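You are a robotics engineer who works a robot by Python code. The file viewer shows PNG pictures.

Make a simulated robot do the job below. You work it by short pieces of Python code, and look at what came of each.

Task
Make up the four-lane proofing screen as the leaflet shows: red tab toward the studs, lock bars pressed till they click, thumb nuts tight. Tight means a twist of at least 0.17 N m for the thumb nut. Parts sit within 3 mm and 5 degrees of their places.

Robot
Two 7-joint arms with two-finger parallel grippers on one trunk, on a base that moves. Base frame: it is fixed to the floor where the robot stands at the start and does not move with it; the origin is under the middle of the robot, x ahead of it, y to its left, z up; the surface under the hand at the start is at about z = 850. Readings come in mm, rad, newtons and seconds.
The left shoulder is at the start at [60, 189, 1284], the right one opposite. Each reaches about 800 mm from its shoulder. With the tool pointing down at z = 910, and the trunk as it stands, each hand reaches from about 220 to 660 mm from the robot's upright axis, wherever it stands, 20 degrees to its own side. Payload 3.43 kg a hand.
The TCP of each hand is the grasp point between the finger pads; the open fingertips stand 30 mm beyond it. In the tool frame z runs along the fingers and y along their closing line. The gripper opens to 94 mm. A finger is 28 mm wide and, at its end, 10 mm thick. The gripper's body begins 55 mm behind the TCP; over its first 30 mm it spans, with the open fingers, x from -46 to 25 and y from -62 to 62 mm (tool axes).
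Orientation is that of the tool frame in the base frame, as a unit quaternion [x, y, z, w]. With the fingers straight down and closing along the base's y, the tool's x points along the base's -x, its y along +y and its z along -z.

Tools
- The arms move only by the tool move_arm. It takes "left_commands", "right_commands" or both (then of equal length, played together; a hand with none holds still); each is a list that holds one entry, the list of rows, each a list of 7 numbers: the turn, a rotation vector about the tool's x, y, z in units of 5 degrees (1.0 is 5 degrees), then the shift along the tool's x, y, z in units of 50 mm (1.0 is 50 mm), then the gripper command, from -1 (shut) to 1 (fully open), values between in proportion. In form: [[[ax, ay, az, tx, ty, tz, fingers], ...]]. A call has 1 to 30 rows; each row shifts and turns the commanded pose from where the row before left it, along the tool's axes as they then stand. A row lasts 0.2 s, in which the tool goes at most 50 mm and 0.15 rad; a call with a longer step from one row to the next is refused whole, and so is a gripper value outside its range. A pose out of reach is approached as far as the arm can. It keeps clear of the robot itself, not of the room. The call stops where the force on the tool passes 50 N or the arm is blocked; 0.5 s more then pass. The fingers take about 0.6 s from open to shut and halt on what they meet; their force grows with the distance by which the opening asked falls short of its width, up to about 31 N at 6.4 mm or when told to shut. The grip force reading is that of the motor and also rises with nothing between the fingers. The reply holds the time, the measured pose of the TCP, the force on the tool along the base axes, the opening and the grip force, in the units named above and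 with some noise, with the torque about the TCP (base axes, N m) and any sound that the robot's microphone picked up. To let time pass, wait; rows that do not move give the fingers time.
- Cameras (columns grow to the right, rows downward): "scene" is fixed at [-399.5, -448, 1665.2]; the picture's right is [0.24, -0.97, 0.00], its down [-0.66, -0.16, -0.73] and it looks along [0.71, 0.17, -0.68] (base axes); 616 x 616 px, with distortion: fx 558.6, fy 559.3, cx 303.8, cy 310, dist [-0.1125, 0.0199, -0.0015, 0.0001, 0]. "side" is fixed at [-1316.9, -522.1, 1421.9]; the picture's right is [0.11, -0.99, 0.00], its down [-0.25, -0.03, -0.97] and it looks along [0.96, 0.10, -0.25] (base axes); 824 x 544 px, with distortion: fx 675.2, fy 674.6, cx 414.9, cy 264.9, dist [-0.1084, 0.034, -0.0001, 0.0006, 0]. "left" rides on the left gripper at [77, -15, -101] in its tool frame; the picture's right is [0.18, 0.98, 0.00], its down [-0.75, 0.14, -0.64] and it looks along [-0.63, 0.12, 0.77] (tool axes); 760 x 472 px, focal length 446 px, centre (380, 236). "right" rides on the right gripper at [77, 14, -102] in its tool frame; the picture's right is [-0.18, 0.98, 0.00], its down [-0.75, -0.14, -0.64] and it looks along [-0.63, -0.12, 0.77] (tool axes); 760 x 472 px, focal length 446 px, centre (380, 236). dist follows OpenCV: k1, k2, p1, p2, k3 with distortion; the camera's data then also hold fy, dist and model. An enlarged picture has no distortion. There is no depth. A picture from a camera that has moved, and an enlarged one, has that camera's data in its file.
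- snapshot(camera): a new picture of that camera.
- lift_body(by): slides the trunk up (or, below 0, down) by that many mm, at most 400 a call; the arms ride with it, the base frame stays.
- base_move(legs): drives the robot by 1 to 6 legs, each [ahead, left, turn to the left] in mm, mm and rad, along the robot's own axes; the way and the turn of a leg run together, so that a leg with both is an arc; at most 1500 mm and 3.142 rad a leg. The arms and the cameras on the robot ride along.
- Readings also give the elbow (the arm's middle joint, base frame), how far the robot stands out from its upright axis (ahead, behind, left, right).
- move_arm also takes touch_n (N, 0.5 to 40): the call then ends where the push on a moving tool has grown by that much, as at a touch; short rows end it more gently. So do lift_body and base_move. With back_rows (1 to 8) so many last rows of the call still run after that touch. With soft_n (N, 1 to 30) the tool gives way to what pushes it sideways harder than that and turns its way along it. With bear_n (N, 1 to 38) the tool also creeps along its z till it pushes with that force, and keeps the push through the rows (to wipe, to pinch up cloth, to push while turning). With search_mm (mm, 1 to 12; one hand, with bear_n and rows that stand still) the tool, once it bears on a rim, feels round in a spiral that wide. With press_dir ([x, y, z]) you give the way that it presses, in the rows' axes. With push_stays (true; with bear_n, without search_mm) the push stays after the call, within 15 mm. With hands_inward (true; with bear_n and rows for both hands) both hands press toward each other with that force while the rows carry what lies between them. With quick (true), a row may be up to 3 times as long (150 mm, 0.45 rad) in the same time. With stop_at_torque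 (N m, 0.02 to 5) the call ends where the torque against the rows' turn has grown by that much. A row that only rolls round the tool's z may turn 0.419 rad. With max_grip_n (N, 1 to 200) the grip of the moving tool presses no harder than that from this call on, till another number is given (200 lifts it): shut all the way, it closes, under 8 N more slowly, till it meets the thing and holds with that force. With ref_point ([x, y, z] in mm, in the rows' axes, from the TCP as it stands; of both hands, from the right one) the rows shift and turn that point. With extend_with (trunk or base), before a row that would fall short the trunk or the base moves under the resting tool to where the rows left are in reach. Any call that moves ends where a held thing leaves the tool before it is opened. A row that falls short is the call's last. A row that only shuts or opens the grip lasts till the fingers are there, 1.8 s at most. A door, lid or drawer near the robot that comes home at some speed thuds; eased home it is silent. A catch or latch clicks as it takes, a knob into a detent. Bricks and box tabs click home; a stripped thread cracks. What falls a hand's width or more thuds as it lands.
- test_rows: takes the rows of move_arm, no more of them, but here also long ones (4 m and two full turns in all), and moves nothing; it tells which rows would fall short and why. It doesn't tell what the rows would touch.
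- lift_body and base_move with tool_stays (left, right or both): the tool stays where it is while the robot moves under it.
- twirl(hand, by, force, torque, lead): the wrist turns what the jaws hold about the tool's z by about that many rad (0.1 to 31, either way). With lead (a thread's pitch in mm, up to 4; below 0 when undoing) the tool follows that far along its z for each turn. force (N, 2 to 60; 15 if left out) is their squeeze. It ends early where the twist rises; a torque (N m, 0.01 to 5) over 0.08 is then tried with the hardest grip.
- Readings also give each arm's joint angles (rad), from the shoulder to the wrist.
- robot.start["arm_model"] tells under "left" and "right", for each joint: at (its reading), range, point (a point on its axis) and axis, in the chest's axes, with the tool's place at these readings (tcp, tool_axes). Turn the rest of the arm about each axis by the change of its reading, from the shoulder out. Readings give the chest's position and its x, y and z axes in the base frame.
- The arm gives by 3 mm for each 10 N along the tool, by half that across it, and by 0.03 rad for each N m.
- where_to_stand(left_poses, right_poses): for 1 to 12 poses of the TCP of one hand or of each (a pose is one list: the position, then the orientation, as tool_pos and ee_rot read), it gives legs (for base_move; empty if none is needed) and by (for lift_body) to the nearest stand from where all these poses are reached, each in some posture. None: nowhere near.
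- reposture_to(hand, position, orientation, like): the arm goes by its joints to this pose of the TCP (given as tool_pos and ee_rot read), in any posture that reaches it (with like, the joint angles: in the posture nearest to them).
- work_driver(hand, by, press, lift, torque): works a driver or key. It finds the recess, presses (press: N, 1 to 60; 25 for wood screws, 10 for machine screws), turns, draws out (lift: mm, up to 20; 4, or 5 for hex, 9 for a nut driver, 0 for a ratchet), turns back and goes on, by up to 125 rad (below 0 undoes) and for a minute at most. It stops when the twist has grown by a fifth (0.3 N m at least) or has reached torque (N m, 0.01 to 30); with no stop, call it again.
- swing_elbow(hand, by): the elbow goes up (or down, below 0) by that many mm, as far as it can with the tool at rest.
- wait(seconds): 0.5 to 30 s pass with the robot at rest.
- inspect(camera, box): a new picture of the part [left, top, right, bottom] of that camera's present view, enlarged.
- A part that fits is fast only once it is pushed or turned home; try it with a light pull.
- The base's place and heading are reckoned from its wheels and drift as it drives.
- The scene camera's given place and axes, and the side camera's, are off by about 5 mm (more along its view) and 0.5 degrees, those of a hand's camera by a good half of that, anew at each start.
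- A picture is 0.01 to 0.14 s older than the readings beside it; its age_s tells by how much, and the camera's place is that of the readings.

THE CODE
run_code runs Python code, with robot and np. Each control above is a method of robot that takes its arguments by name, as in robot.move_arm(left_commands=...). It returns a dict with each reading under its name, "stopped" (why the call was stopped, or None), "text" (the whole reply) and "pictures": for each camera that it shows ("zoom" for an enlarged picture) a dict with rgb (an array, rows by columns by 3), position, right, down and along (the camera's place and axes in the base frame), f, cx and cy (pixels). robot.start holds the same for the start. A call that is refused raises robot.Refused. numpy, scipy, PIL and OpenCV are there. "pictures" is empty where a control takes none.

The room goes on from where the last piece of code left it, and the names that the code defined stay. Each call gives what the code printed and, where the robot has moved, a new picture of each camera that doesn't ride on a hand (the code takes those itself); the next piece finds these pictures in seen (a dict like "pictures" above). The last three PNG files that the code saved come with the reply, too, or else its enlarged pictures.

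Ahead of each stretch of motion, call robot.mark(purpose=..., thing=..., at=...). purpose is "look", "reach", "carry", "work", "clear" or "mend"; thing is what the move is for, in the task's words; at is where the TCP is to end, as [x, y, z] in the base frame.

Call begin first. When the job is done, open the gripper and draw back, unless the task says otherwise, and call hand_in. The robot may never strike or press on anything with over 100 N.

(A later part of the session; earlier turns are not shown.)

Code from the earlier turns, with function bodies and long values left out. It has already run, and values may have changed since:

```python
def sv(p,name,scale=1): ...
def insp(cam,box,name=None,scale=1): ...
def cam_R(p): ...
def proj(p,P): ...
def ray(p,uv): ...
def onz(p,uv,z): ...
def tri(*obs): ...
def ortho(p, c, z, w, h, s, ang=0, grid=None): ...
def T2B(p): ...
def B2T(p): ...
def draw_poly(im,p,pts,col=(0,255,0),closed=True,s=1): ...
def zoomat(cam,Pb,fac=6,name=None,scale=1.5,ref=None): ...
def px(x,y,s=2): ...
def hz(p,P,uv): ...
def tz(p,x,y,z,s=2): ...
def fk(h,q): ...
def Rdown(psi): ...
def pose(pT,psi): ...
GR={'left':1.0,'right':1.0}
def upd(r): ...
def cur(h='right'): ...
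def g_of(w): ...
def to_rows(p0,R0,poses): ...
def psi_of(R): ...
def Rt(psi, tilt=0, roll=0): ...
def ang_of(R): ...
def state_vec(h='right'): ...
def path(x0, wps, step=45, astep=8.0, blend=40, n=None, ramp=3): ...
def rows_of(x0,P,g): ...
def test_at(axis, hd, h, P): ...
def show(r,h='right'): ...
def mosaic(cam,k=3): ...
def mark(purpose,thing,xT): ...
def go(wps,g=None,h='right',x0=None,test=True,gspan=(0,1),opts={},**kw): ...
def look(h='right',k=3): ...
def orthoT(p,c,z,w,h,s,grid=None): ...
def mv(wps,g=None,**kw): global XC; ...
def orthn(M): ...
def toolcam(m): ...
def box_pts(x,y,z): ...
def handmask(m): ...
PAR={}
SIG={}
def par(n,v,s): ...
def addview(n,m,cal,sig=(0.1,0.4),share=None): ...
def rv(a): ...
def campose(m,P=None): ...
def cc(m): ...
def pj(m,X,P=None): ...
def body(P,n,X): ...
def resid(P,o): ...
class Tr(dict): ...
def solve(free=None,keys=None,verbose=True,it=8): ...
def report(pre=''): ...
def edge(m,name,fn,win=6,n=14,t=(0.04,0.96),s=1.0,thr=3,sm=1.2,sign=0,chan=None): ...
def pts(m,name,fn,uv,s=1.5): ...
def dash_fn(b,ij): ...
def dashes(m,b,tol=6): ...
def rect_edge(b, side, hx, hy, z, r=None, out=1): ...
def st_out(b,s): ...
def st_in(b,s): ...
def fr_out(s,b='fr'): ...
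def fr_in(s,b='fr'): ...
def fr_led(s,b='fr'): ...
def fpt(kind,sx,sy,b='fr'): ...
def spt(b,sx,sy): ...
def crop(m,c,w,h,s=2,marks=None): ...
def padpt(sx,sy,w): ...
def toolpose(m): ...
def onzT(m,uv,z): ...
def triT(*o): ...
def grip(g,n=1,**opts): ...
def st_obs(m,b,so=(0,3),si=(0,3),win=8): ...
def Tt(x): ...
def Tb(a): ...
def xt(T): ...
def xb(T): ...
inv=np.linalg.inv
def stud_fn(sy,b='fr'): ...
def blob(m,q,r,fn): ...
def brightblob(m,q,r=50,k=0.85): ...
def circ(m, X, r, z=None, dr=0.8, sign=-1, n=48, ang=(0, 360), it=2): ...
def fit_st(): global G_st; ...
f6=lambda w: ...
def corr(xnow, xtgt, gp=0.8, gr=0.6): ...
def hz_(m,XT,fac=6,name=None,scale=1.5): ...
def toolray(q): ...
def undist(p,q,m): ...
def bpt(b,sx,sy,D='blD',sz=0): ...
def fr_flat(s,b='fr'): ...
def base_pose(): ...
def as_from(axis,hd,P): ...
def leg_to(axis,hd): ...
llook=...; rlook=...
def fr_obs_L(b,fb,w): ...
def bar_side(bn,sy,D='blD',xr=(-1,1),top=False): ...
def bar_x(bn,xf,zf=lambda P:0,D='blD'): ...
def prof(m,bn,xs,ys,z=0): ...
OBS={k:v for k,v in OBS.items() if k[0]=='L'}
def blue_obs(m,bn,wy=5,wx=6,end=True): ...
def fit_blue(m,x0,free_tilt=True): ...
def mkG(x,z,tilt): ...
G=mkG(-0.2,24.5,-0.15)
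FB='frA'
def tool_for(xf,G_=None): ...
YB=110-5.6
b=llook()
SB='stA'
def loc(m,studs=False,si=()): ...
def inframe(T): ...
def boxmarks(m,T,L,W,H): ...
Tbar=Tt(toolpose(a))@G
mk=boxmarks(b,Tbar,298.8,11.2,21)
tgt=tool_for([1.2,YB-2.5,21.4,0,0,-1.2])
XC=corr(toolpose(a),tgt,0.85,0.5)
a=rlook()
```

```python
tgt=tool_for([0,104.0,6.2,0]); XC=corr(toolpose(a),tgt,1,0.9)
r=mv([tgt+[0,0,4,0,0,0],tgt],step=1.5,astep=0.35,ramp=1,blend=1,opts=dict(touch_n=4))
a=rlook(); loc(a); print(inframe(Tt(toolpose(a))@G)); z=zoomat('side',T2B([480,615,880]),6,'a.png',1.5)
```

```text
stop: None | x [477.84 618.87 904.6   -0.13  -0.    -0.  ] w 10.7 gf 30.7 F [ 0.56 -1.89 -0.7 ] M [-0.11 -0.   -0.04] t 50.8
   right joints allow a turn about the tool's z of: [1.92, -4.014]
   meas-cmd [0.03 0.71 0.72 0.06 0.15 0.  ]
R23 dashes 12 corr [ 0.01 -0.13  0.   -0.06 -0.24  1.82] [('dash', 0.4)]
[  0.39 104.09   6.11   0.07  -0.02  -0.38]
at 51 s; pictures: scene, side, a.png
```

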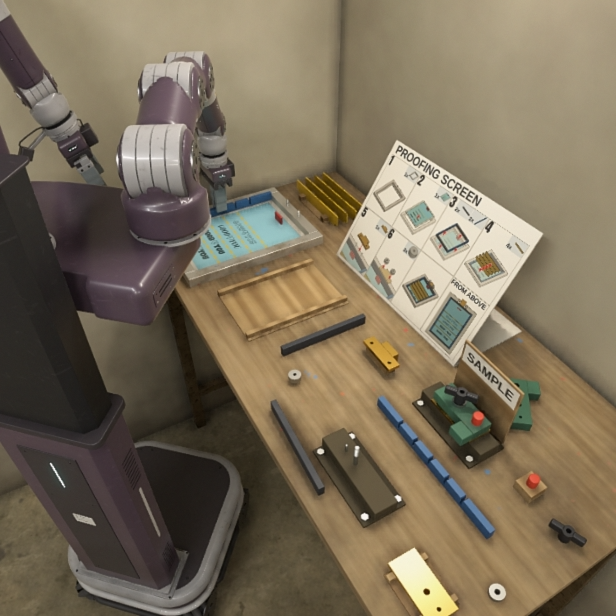

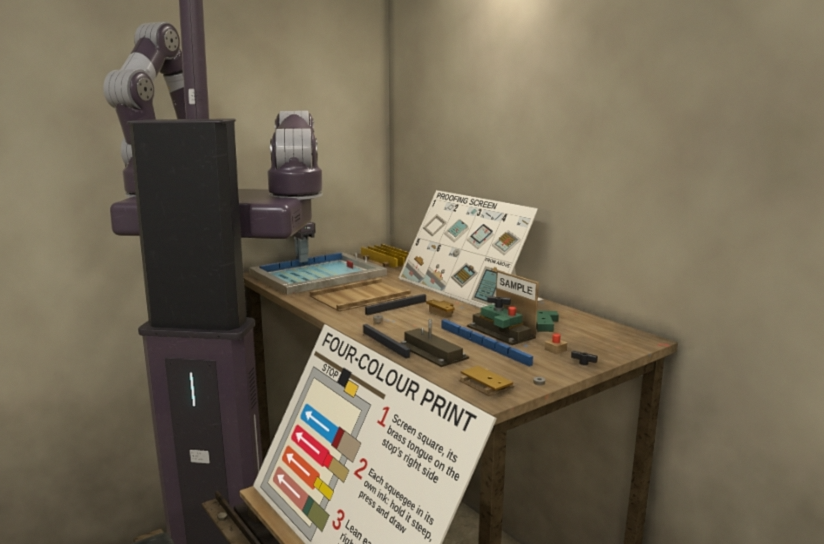

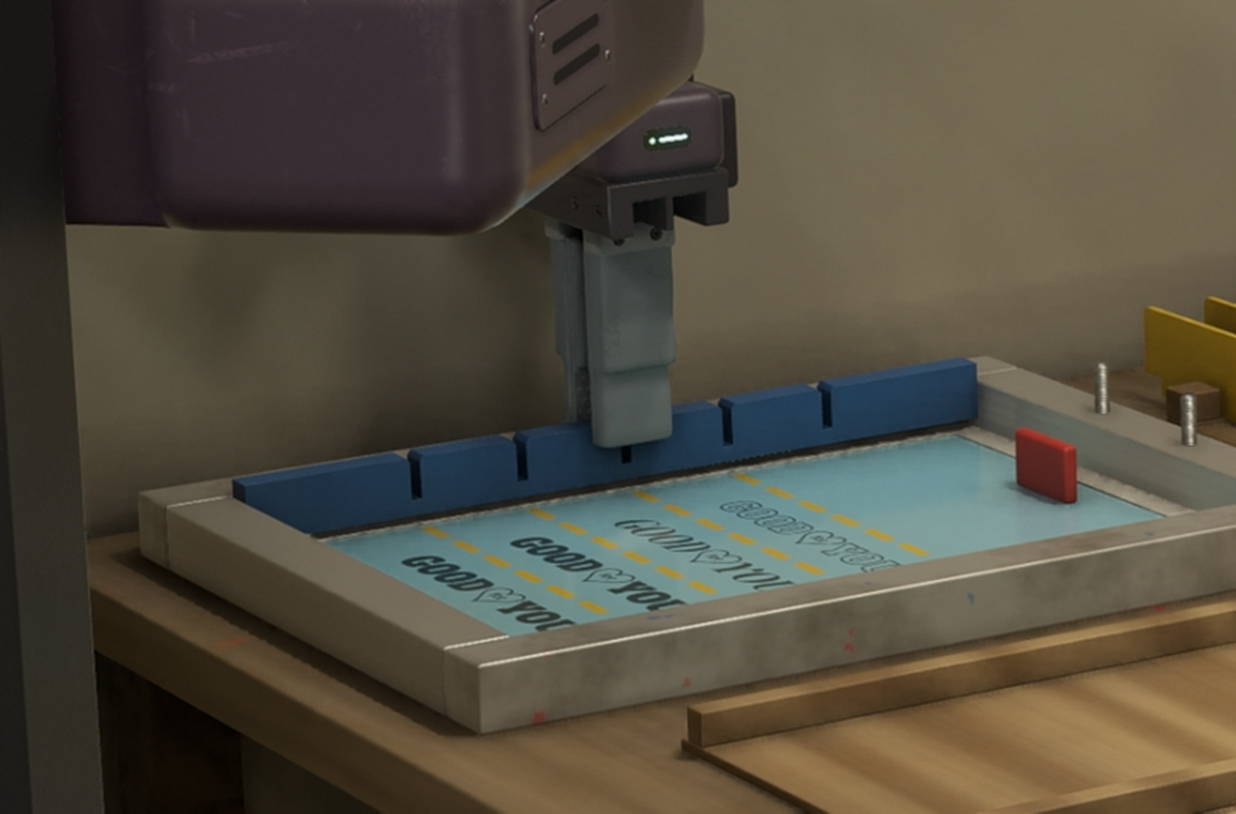

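```python
r=grip(g_of(15))
a=rlook(); loc(a); b=llook(); loc(b)
def fit_bar_L(b,xf,D='blD',name=None,w0=8,sides=None):
    # bar pose from its edges in the left view
    bn=name or 'p'+b['name']; par(bn,xb(Tb(PAR[FB])@Tb(f6(xf))),[0.4,1,3,0.4,0.5,0.5])
    def E(p,q): return lambda P,c: body(P,bn,np.array([p,q])*P[D][:3]*[.5,.5,-1])
    c=campose(b)[0]; cl=(inv(Tb(PAR[bn]))@np.r_[c,1])[:3]; s=np.sign(cl[1])
    for i in range(3):
        w=w0 if i==0 else 3
        edge(b,bn+'far',E([-1,-s,0],[1,-s,0]),win=w,n=30,chan=(1,0,-1) if D=='blD' else None)
        edge(b,bn+'bot',E([-.8,s,1],[1,s,1]),win=w,n=30,chan=(.3,.4,.1))
        solve(free=[bn],keys=[k for k in OBS if bn in k],verbose=False)
    print('bar in frame',inframe(Tb(PAR[bn]))); return bn
bn=fit_bar_L(b,[0,104,3,0]); mk=boxmarks(b,Tb(PAR[bn]),298.8,11.2,21); sv(crop(b,mk.mean(0),500,620,2,mk),'b.png')
z=zoomat('side',T2B([480,615,880]),6,'a.png',1.5); sv(a,'c.png',0.5)
```

```text
stop: None | x [476.13 619.24 904.5   -0.13   0.05   0.1 ] w 14.6 gf 0.0 F [ 0.08 -0.21 -0.4 ] M [ 0.02 -0.02 -0.01] t 51.4
   right joints allow a turn about the tool's z of: [1.92, -4.014]
R24 dashes 12 corr [-0.04 -0.09  0.05  0.95 -0.36  0.78] [('dash', 0.3)]
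L25 dashes 32 corr [ 0.02 -0.03  0.07 -0.3   0.02 -0.02] [('dash', 0.3), ('fi2', 0.5)]
bar in frame [ -0.   104.     4.82   0.01  -0.26  -0.  ]
at 51 s; pictures: scene, side, b.png, a.png, c.png
```

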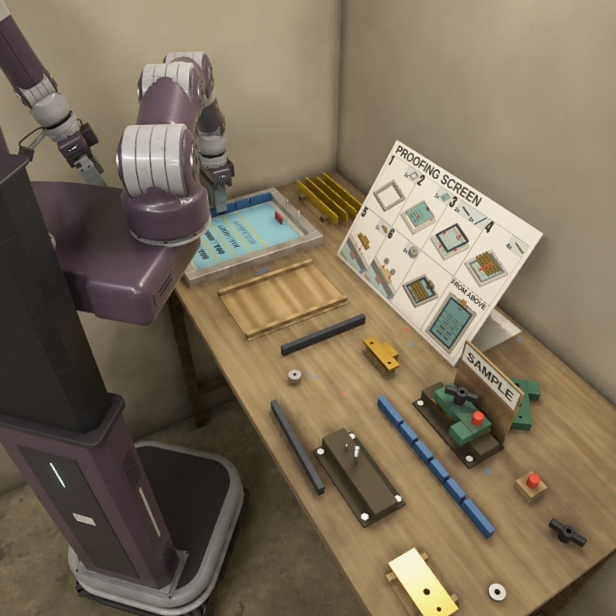

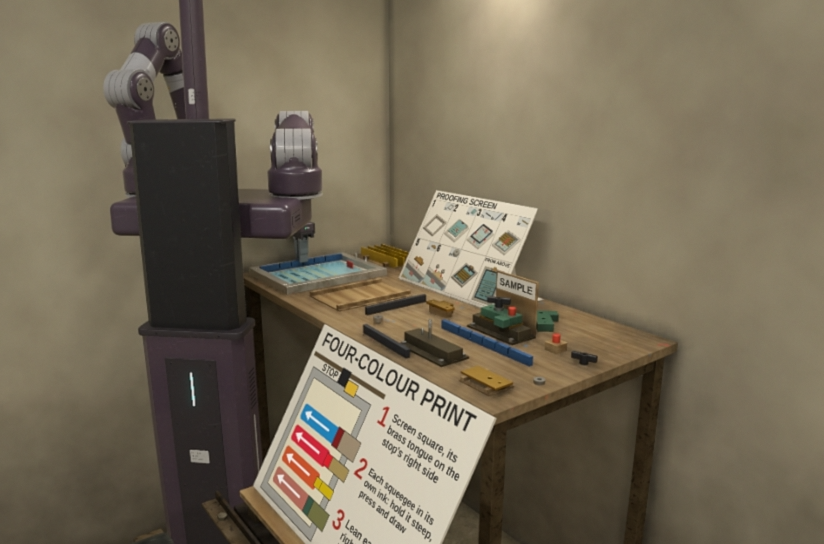

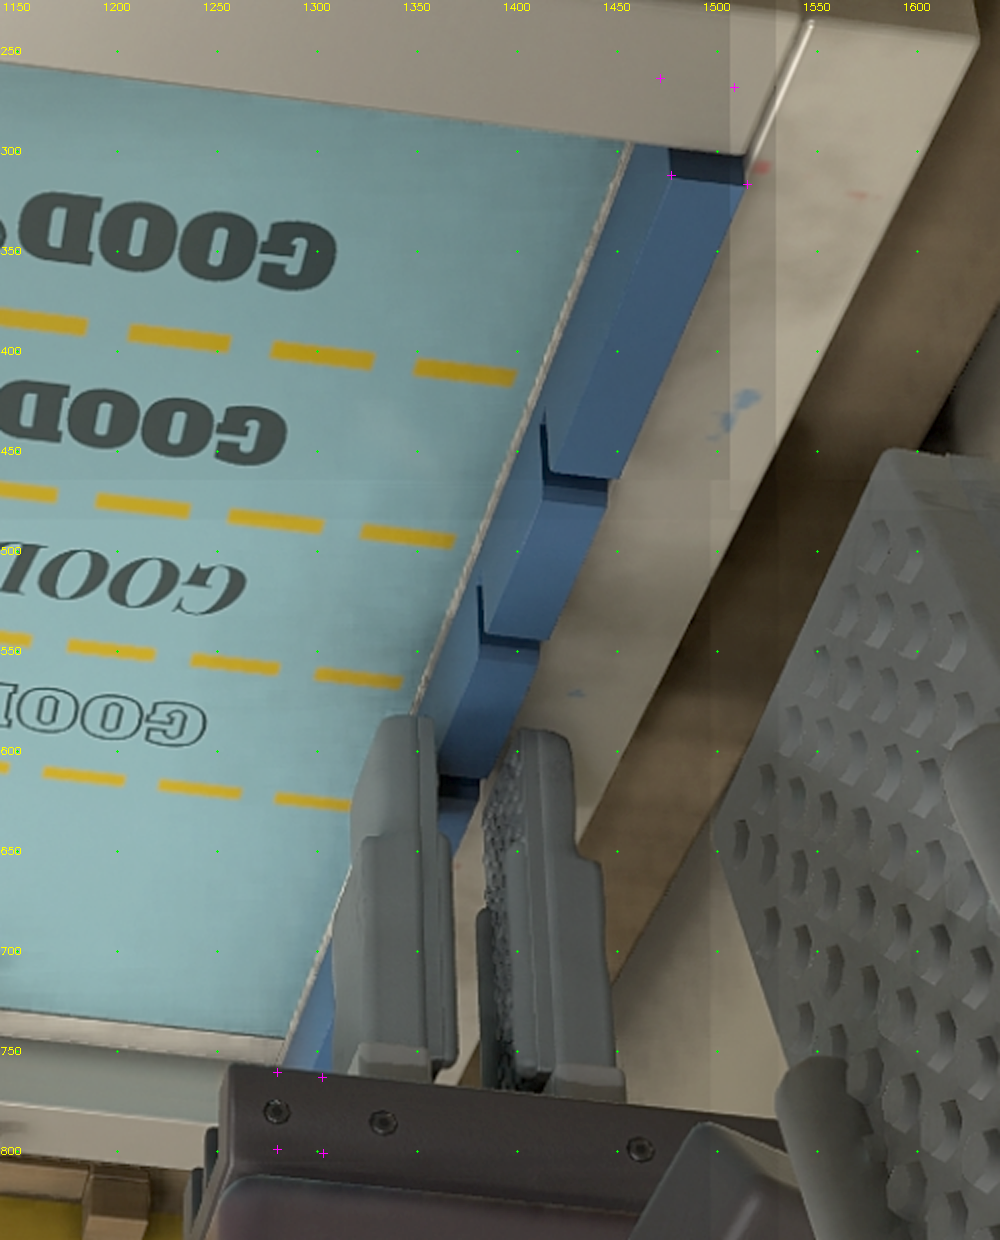

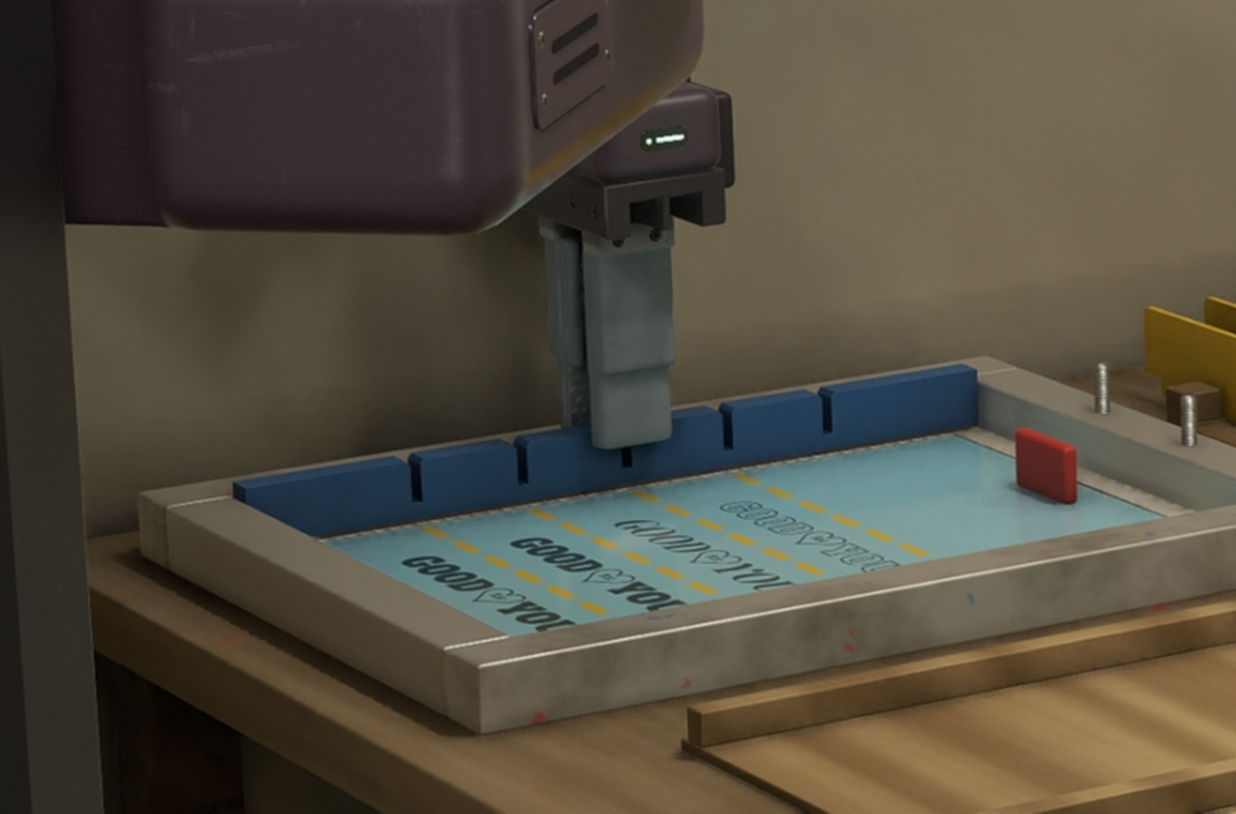

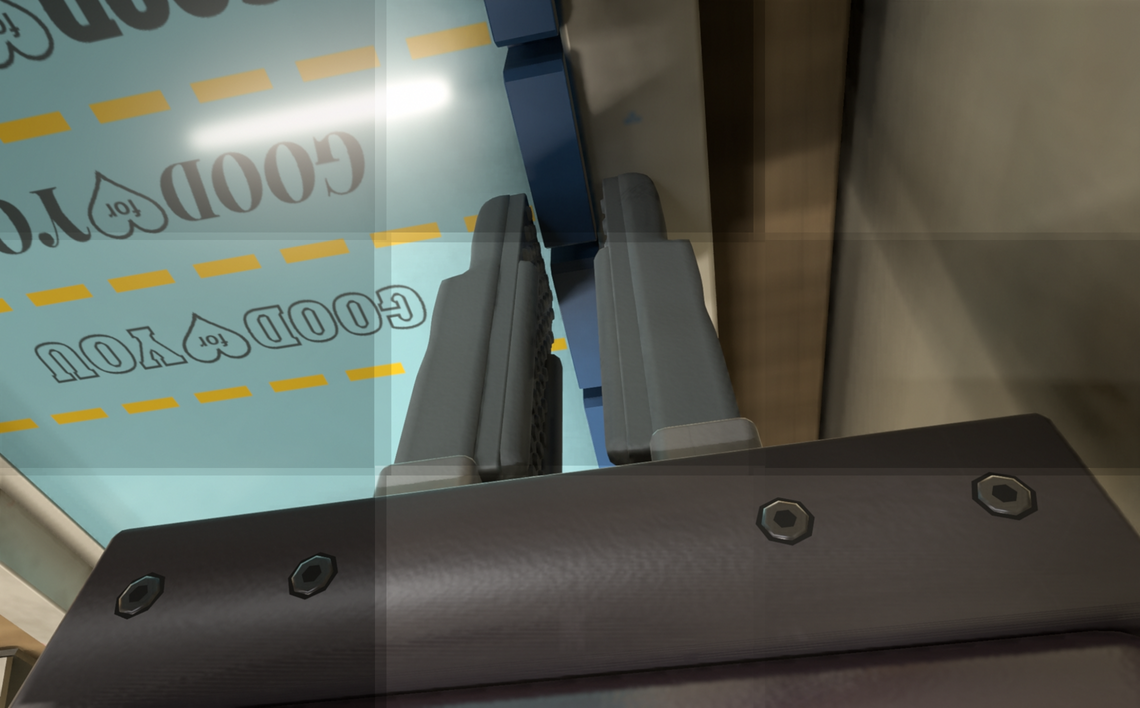

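```python
def press(xf,top=4.8,force=22,depth=10,thing='lock bar'):
    # from an eased-open grip: rise over the bar, shut, press
    global XC
    zc=PAR[FB][2]+top+30
    mark('work',thing,[XC[0],XC[1],zc-2])
    up=XC.copy(); up[2]=zc+4
    P=[XC+(up-XC)*0.6,up,up,up]; gs=[GR['right'],GR['right'],-1,-1]
    r=show(robot.move_arm(right_commands=[rows_of(XC,P,gs)])); GR['right']=-1; XC=up
    dn=up.copy(); dn[2]=zc-depth
    return mv([dn],step=1.6,ramp=1,opts=dict(touch_n=force))
XC=toolpose(a)
r=press(None,thing='first blue lock bar')
b=llook(); loc(b); bn=fit_bar_L(b,[0,104,3,0]); z=zoomat('side',T2B([480,615,880]),6,'a.png',1.5)
```

```text
stop: None | x [477.64 618.37 912.4   -0.13   0.05   0.1 ] w 0.2 gf 24.5 F [0.2  0.36 0.1 ] M [ 0.01  0.02 -0.05] t 52.8
   right joints allow a turn about the tool's z of: [1.92, -4.014]
stop: stopped in row 9 (right hand): the force on the tool changed by as much as was asked; the commanded pose now lies on the row's line, as far along as the tool got | x [477.63 618.79 908.7   -0.13   0.05   0.1 ] w 0.2 gf 24.0 F [1.9  0.42 3.7 ] M [ 0.06 -0.04  0.  ] t 55.4
   right joints allow a turn about the tool's z of: [1.92, -4.014] / heard: snap / stopped in row 9 (right hand): the force on the tool changed by as much as was asked; the commanded pose now lies on the row's line, as far along as the tool got
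   meas-cmd [ 0.56 -0.26 10.72 -0.04 -0.21  0.07]
L26 dashes 32 corr [ 0.   -0.01  0.07  0.02 -0.02  0.28] [('dash', 0.3), ('fi2', 0.5)]
bar in frame [ -0.   104.14   2.67   0.07   0.12   0.02]
at 55 s; pictures: scene, side, a.png
```

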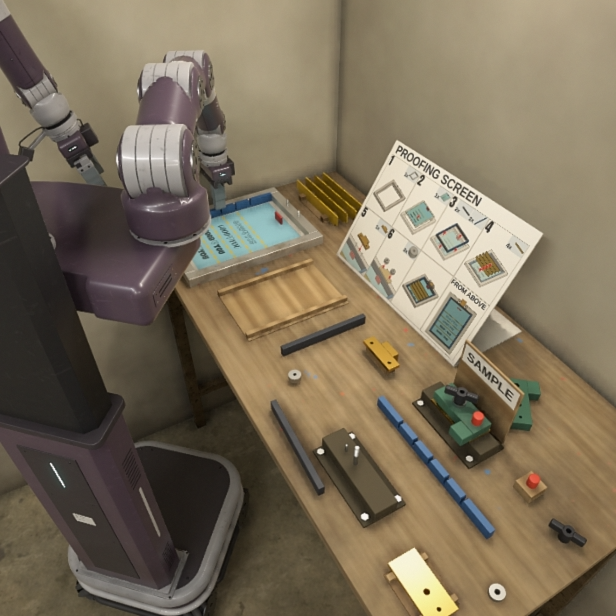

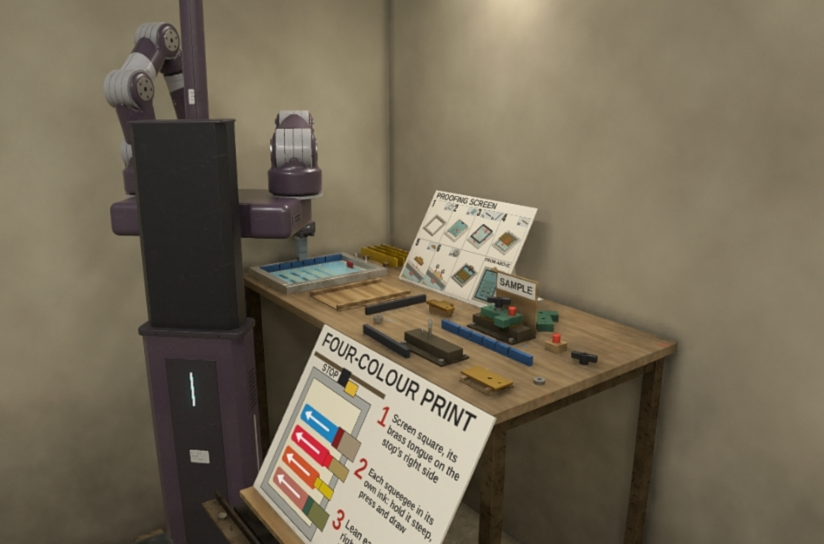

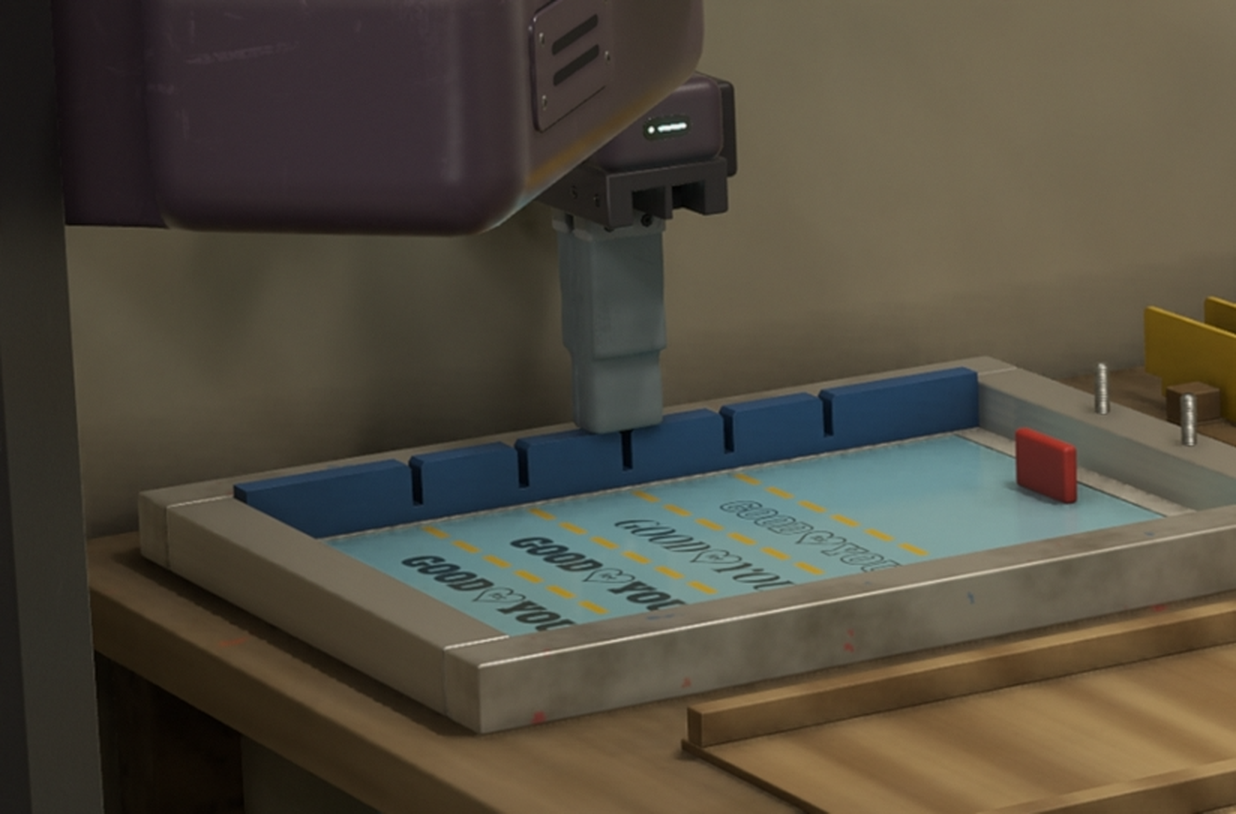

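```python
a=rlook(); loc(a); XC=toolpose(a); print(XC, XC[2]-30-PAR[FB][2])
B=PAR['b2']
mark('reach','second blue lock bar',[B[0],B[1],B[2]+24])
r=mv([[XC[0],XC[1]-3,975,0],[480,0,985,-80],[B[0],B[1],980,B[3]],[B[0],B[1],919,B[3]]],g=g_of(30),gspan=(0.15,0.5),blend=45)
a=rlook(); sv(a,'a.png',0.4); bn=fit_blue(a,B.copy()); print(toolpose(a))
```

```text
R27 dashes 14 corr [-0.01 -0.07  0.05  0.46 -0.33  0.84] [('dash', 0.2)]
[478.14 619.01 907.9   -0.11   0.17   0.04] 4.722358551411958
stop: None | x [ 485.72 -253.03  915.9   -90.19   -0.34    0.24] w 30.0 gf 0.0 F [-0.58  0.26  0.5 ] M [ 0.02 -0.01  0.  ] t 61.5
   right joints allow a turn about the tool's z of: [2.443, -3.491]
   meas-cmd [-2.52 -1.64 -3.1  -0.18 -0.34  0.24]
bR28 [ 490.03 -252.05  872.    -89.96] +- [0.11 0.05 0.11 0.28]
[('s1', 4, 0.1), ('s-1', 4, 0.1), ('k-1', 1, 0.0), ('k0', 1, 0.0), ('k1', 1, 0.0)]
[ 487.25 -253.51  916.88  -90.2    -0.14    0.21]
at 62 s; pictures: scene, side, a.png
```

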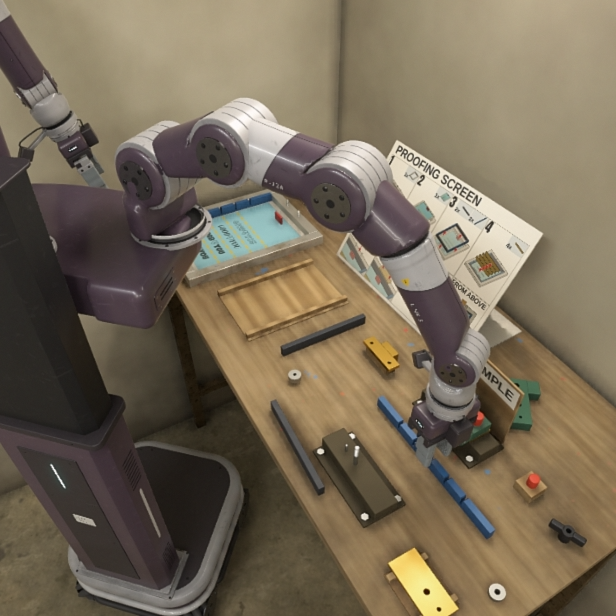

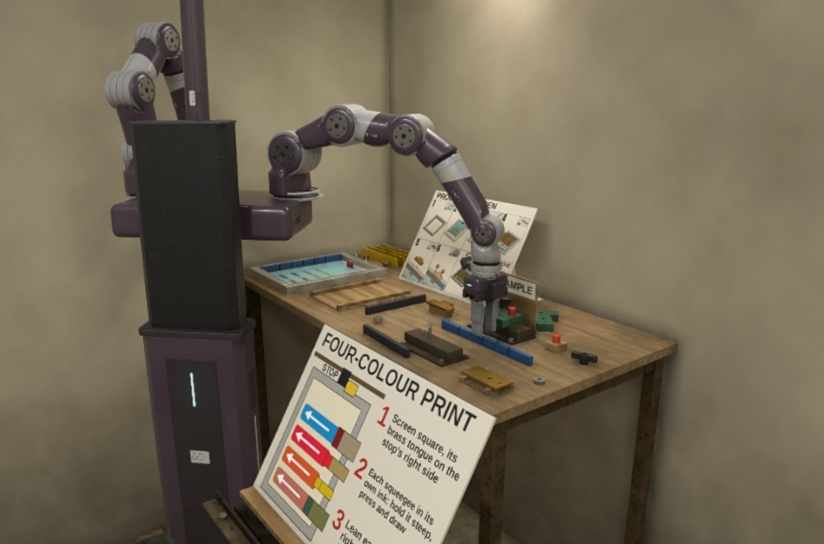

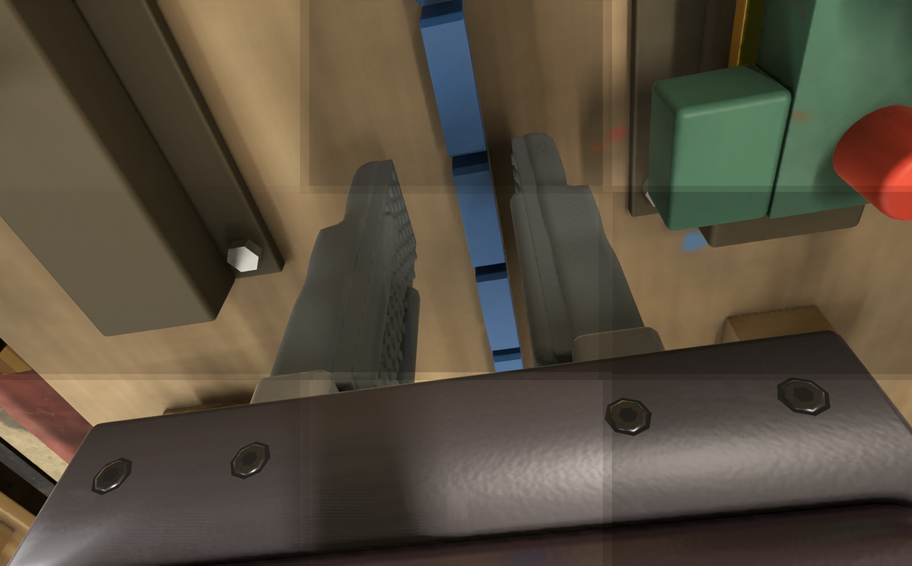

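```python
B=PAR[bn]; tgt=f6([B[0],B[1],B[2]+24.2,B[3]]); XC=corr(toolpose(a),tgt,0.9,0.6)
r=mv([tgt+[0,0,9,0,0,0],tgt],g=g_of(25),step=5,ramp=1,blend=3,opts=dict(touch_n=4))
a=rlook(); bn=fit_blue(a,B.copy()); G0=inv(Tt(toolpose(a)))@Tb(PAR[bn]); print(G0[:3,3])
assert r['stopped'] is None and abs(G0[1,3])<2.5 and 22<G0[2,3]<25.8 and any(bn+'k0' in k for k in OBS)
r=grip(-1); assert 9.5<r['right_width']<12
a=rlook(); bn=fit_blue(a,PAR[bn].copy()); G1=inv(Tt(toolpose(a)))@Tb(PAR[bn]); print(G1[:3,3],toolpose(a))
G=mkG(G1[0,3]+(G1[2,3]-G0[2,3])*0.3,G0[2,3],toolpose(a)[4]); print(G[:3,3])
tgt=tool_for([2,-(YB-3),21+11,0,0,-1.2]); print(tgt)
mark('carry','second blue lock bar',tool_for([0,-YB,7,0]))
r=mv([[XC[0],XC[1],990,-90],[470,0,1000,-85],[478,370,975,tgt[3]],tgt+[0,0,30,0,0,0],tgt],blend=40)
a=rlook(); b=llook(); loc(a); loc(b); Tbar=Tt(toolpose(a))@G; print(toolpose(a),inframe(Tbar))
mk=boxmarks(b,Tbar,298.8,11.2,21); sv(crop(b,mk[0],260,200,4,mk),'a.png'); sv(a,'b.png',0.4)
```

```text
stop: None | x [ 487.59 -250.    894.4   -90.29   -0.28   -0.23] w 24.0 gf 0.0 F [ 0.88 -0.82 -0.3 ] M [-0.02  0.03 -0.06] t 63.2
   right joints allow a turn about the tool's z of: [2.443, -3.491]
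   meas-cmd [-2.44  2.05 -1.8  -0.33 -0.28 -0.23]
bR29 [ 489.59 -251.65  870.81  -90.05] +- [0.18 0.07 0.15 0.39]
[('s1', 3, 0.1), ('s-1', 3, 0.1), ('k-1', 1, 0.0), ('k0', 1, 0.0)]
[-0.96  0.98 23.62]
stop: None | x [ 487.59 -249.86  894.4   -90.29   -0.39   -0.27] w 10.4 gf 30.3 F [-0.53 -1.15  0.6 ] M [ 0.06 -0.    0.  ] t 63.8
   right joints allow a turn about the tool's z of: [2.443, -3.491]
bR30 [ 488.41 -251.62  870.37  -90.03] +- [0.39 0.3  1.01 0.74]
[('s1', 2, 0.0), ('s-1', 2, 0.0), ('k-1', 1, 0.0)]
[-1.17 -0.13 24.01] [ 488.46 -250.54  894.38  -90.19   -0.21   -0.19]
[-1.05  0.   23.62]
[477.8  412.76 928.77  -0.19   0.99   0.  ]
stop: None | x [476.86 413.86 930.    -0.44   1.02   0.05] w 10.4 gf 30.9 F [ 0.17  1.21 -0.2 ] M [ 0.01 -0.01 -0.03] t 69.4
   right joints allow a turn about the tool's z of: [2.094, -3.84]
   meas-cmd [-0.94  1.1   1.23 -0.24  0.04  0.05]
R31 dashes 9 corr [ 0.01 -0.04  0.03  0.19 -0.24 -0.44] [('dash', 0.1)]
L32 dashes 32 corr [ 0.03  0.    0.07 -0.17 -0.16 -0.18] [('dash', 0.3), ('fi2', 0.5)]
[477.44 414.18 928.83  -0.42   1.12   0.05] [   1.69 -100.01   32.07   -0.23   -0.05   -1.33]
at 69 s; pictures: scene, side, a.png, b.png
```

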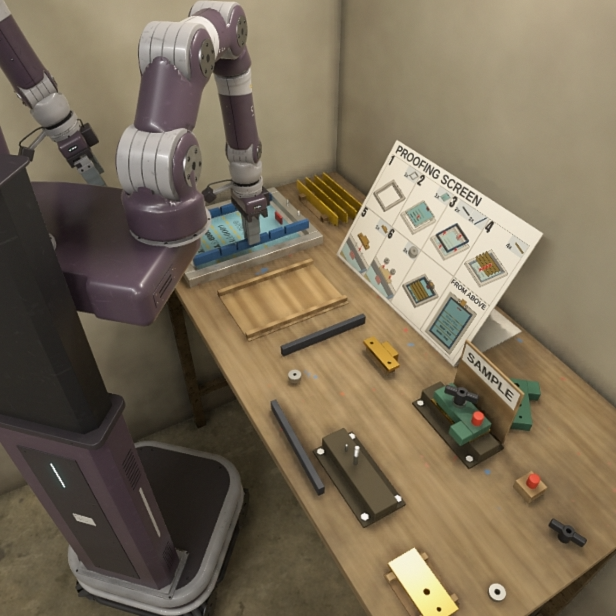

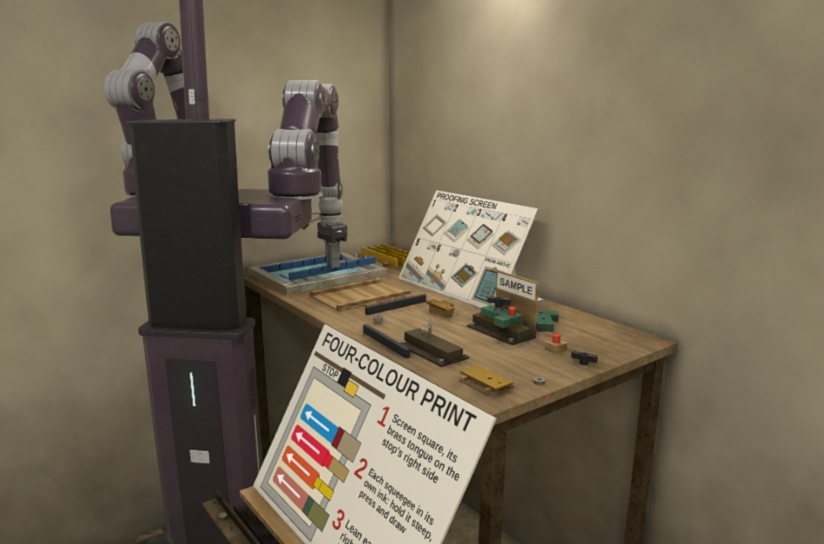

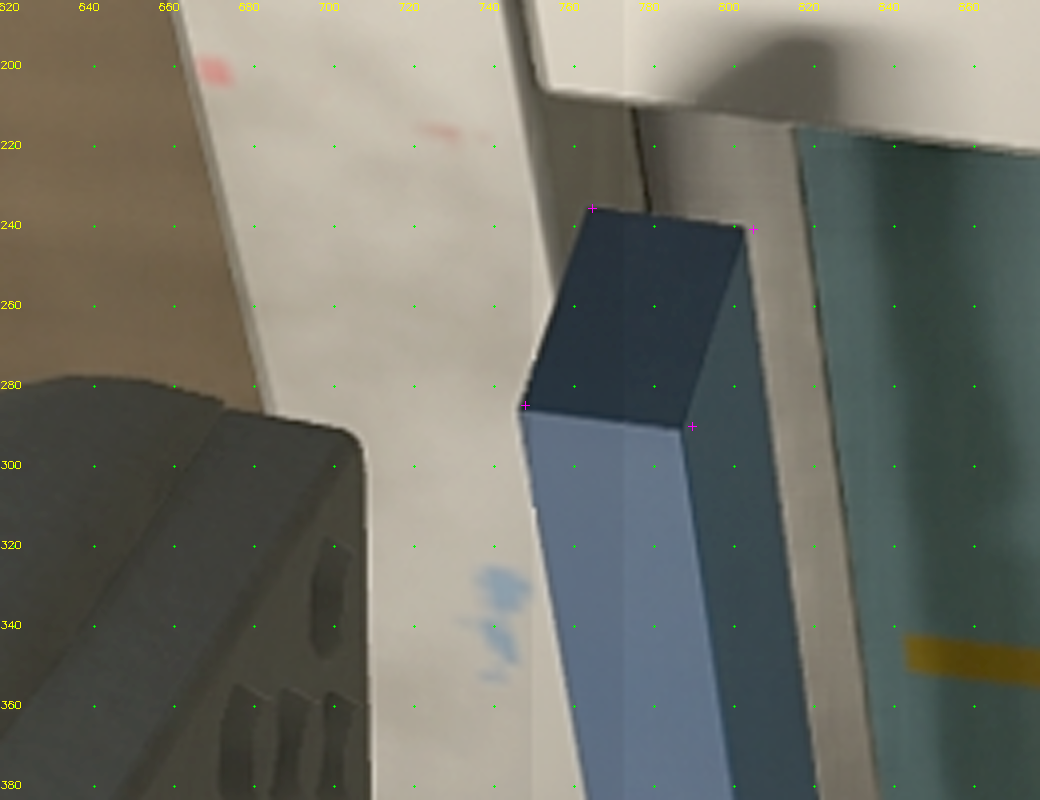

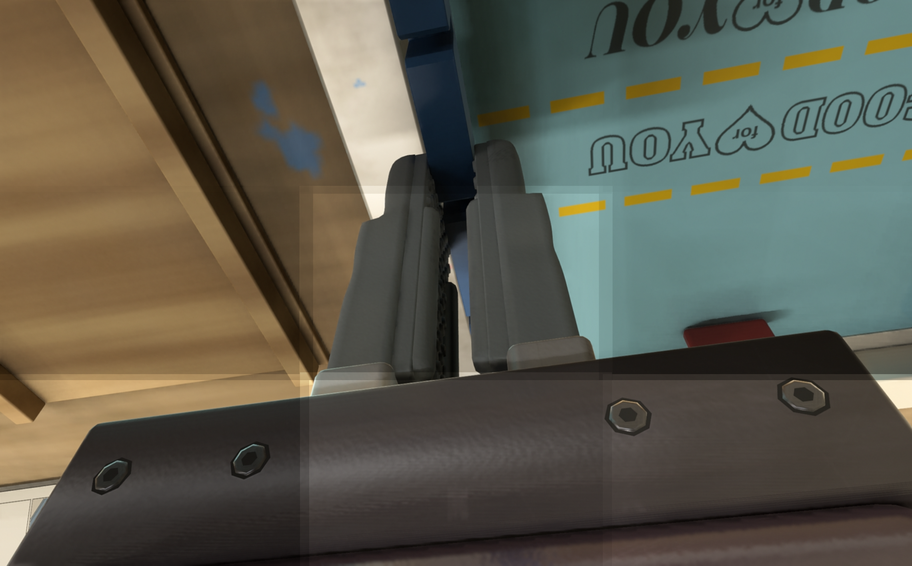

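```python
r=mv([XC+[-0.8,-1.8,-7,0,0,0],XC+[-0.9,-2.0,-11,0,0,0]],step=3,ramp=1,blend=2,opts=dict(touch_n=2.5))
a=rlook(); loc(a); xf=inframe(Tt(toolpose(a))@G); print(xf)
assert r['stopped'] is None and -0.8<xf[0]<2.5 and xf[2]<23
d=np.array([-0.55-xf[0],-102.8-xf[1],0,0,0,0])
r=mv([XC+d+[0,0,min(0,20.3-xf[2]),0,0,0],XC+d+[0,0,14.8-xf[2],0,0,0]],step=1.5,ramp=1,blend=0.5,opts=dict(touch_n=3))
a=rlook(); loc(a); xf=inframe(Tt(toolpose(a))@G); print(xf); z=zoomat('side',T2B([480,450,880]),6,'a.png',1.2)
```

```text
stop: None | x [476.32 413.28 916.7   -0.39   0.98  -0.05] w 10.4 gf 31.0 F [-0.13 -0.43 -0.2 ] M [0.01 0.01 0.05] t 70.7
   right joints allow a turn about the tool's z of: [2.094, -4.712]
   meas-cmd [-0.59  2.52 -1.07 -0.2  -0.01 -0.05]
R33 dashes 8 corr [-0.01  0.01 -0.01  0.77 -1.45 -0.15] [('dash', 0.2)]
[   0.61 -100.56   20.46   -0.18   -0.     -1.34]
stop: None | x [475.27 408.93 912.6   -0.39   0.87  -0.01] w 10.4 gf 30.6 F [ 1.94 -0.71  0.2 ] M [-0.    0.07  0.01] t 72.2
   right joints allow a turn about the tool's z of: [2.094, -6.109]
   meas-cmd [-0.47  0.41  0.49 -0.2  -0.11 -0.01]
R34 dashes 7 corr [ 0.02 -0.03  0.02  1.41 -0.7   2.12] [('dash', 0.4)]
[  -0.35 -103.42   15.18   -0.17   -0.03   -1.23]
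at 72 s; pictures: scene, side, a.png
```

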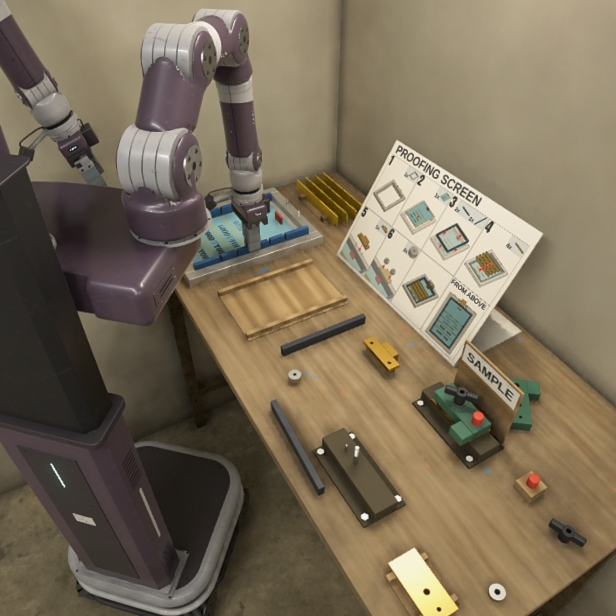

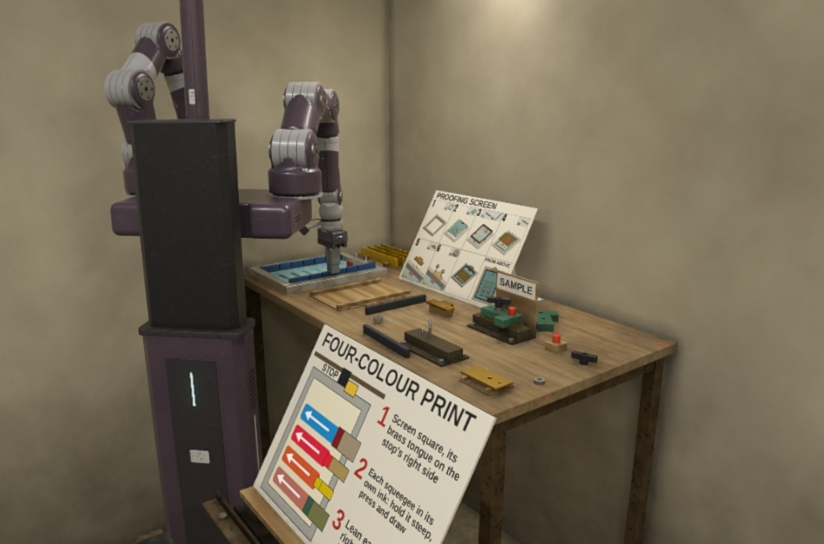

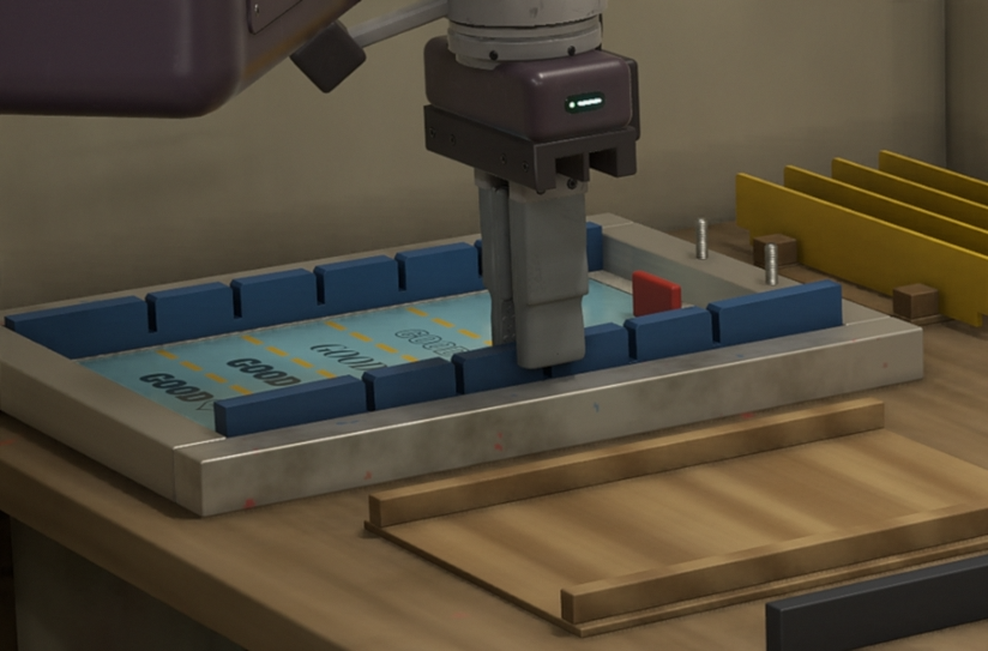

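```python
tgt=tool_for([0.3,-104.1,7.6,0]); XC=corr(toolpose(a),tgt,1,0.95); XC[3]=tgt[3]-0.08
r=mv([tgt+[0,0,3.5,0,0,0],tgt],step=1.5,astep=0.35,ramp=1,blend=1,opts=dict(touch_n=5))
a=rlook(); loc(a); xf=inframe(Tt(toolpose(a))@G); print(xf)
assert xf[2]<9 and xf[1]<-103.3
r=grip(g_of(15))
a=rlook(); loc(a); b=llook(); loc(b); bn=fit_bar_L(b,[0.3,-104,4.5,0]); mk=boxmarks(b,Tb(PAR[bn]),298.8,11.2,21); sv(crop(b,mk.mean(0),500,680,1.6,mk),'b.png')
```

```text
stop: None | x [475.69 408.94 904.    -0.18  -0.2   -0.16] w 10.4 gf 31.4 F [ 0.46  1.08 -0.7 ] M [ 0.01  0.02 -0.01] t 73.8
   right joints allow a turn about the tool's z of: [2.269, -3.665]
   meas-cmd [-0.9  -1.13 -0.39  0.01  0.02 -0.16]
R35 dashes 7 corr [ 0.   -0.03  0.06  0.11 -1.53  0.44] [('dash', 0.2)]
[   0.02 -104.38    7.36   -0.1     0.17   -0.14]
stop: None | x [475.99 408.53 904.    -0.18  -0.35  -0.22] w 14.6 gf 0.1 F [0.35 0.08 0.4 ] M [0.01 0.01 0.02] t 74.4
   right joints allow a turn about the tool's z of: [2.269, -3.665]
R36 dashes 7 corr [-0.   -0.03  0.05  0.23 -1.63  0.49] [('dash', 0.1)]
L37 dashes 32 corr [ 0.01  0.06 -0.02  0.39  0.46 -1.78] [('dash', 0.4), ('fi2', 0.4)]
bar in frame [   0.3  -103.36    7.11   -0.06    0.68    0.2 ]
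at 74 s; pictures: scene, side, b.png
```

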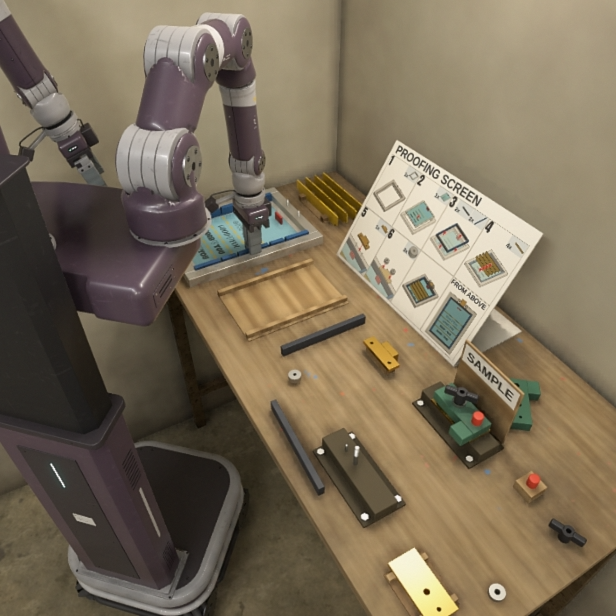

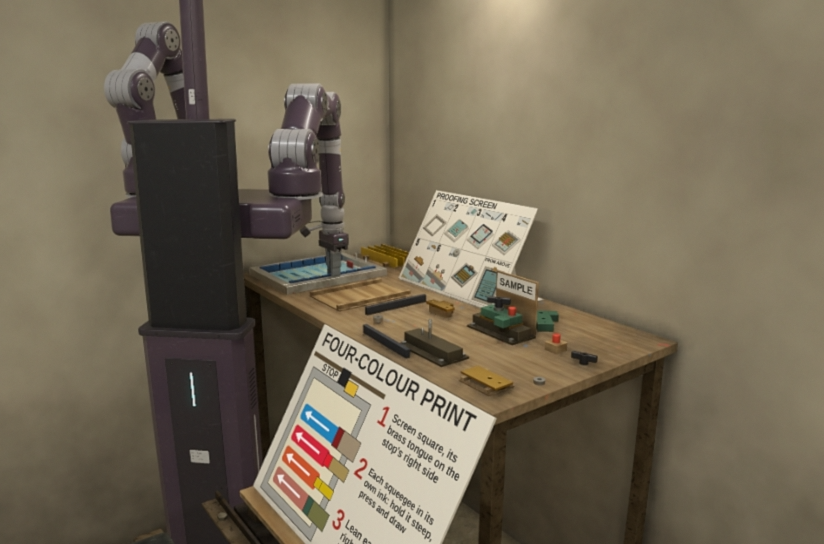

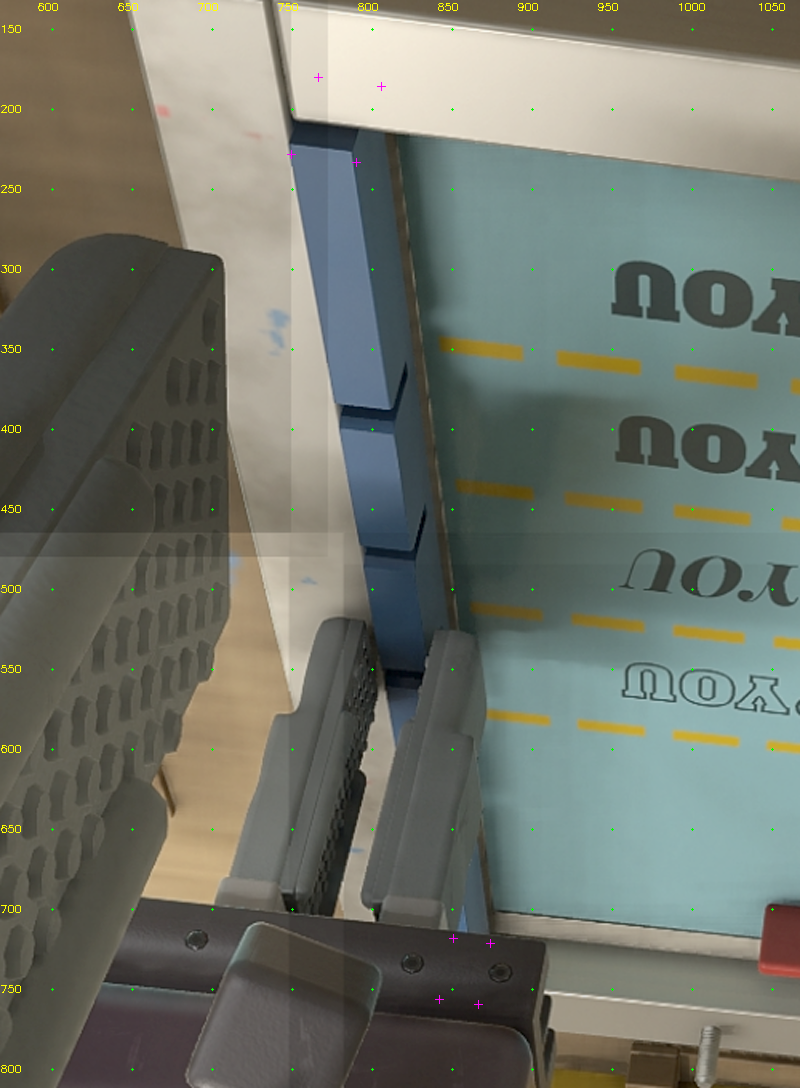

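```python
z0=zoomat('side',T2B([480,450,880]),6)
XC=toolpose(a)
r=press(None,top=5.3,depth=11,thing='second blue lock bar')
a=rlook(); loc(a); XC=toolpose(a); print(XC, XC[2]-30-PAR[FB][2])
z=zoomat('side',T2B([480,450,880]),6); sv(np.vstack([z0['rgb'][150:450],z['rgb'][150:450]]),'a.png',1.6)
zb=zoomat('scene',T2B([400,10,865]),2.7,'b.png',2)
```

```text
stop: None | x [476.78 408.06 912.9   -0.18  -0.41  -0.07] w 0.0 gf 24.0 F [0.41 0.44 1.  ] M [-0.01  0.04 -0.01] t 75.8
   right joints allow a turn about the tool's z of: [2.269, -3.665]
stop: stopped in row 10 (right hand): the force on the tool changed by as much as was asked; the commanded pose now lies on the row's line, as far along as the tool got | x [477.13 410.19 908.4   -0.13  -0.09  -0.21] w 0.0 gf 24.2 F [0.98 0.32 2.2 ] M [ 0.01 -0.02 -0.02] t 78.3
   right joints allow a turn about the tool's z of: [2.269, -3.665] / heard: snap / stopped in row 10 (right hand): the force on the tool changed by as much as was asked; the commanded pose now lies on the row's line, as far along as the tool got
   meas-cmd [ 0.69  0.77 10.92  0.17  0.06 -0.08]
R38 dashes 8 corr [ 0.    0.03 -0.08  0.82 -1.09  0.4 ] [('dash', 0.4)]
[477.47 410.44 908.12  -0.25   0.09  -0.06] 4.941267246580196
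at 78 s; pictures: scene, side, a.png, b.png
```

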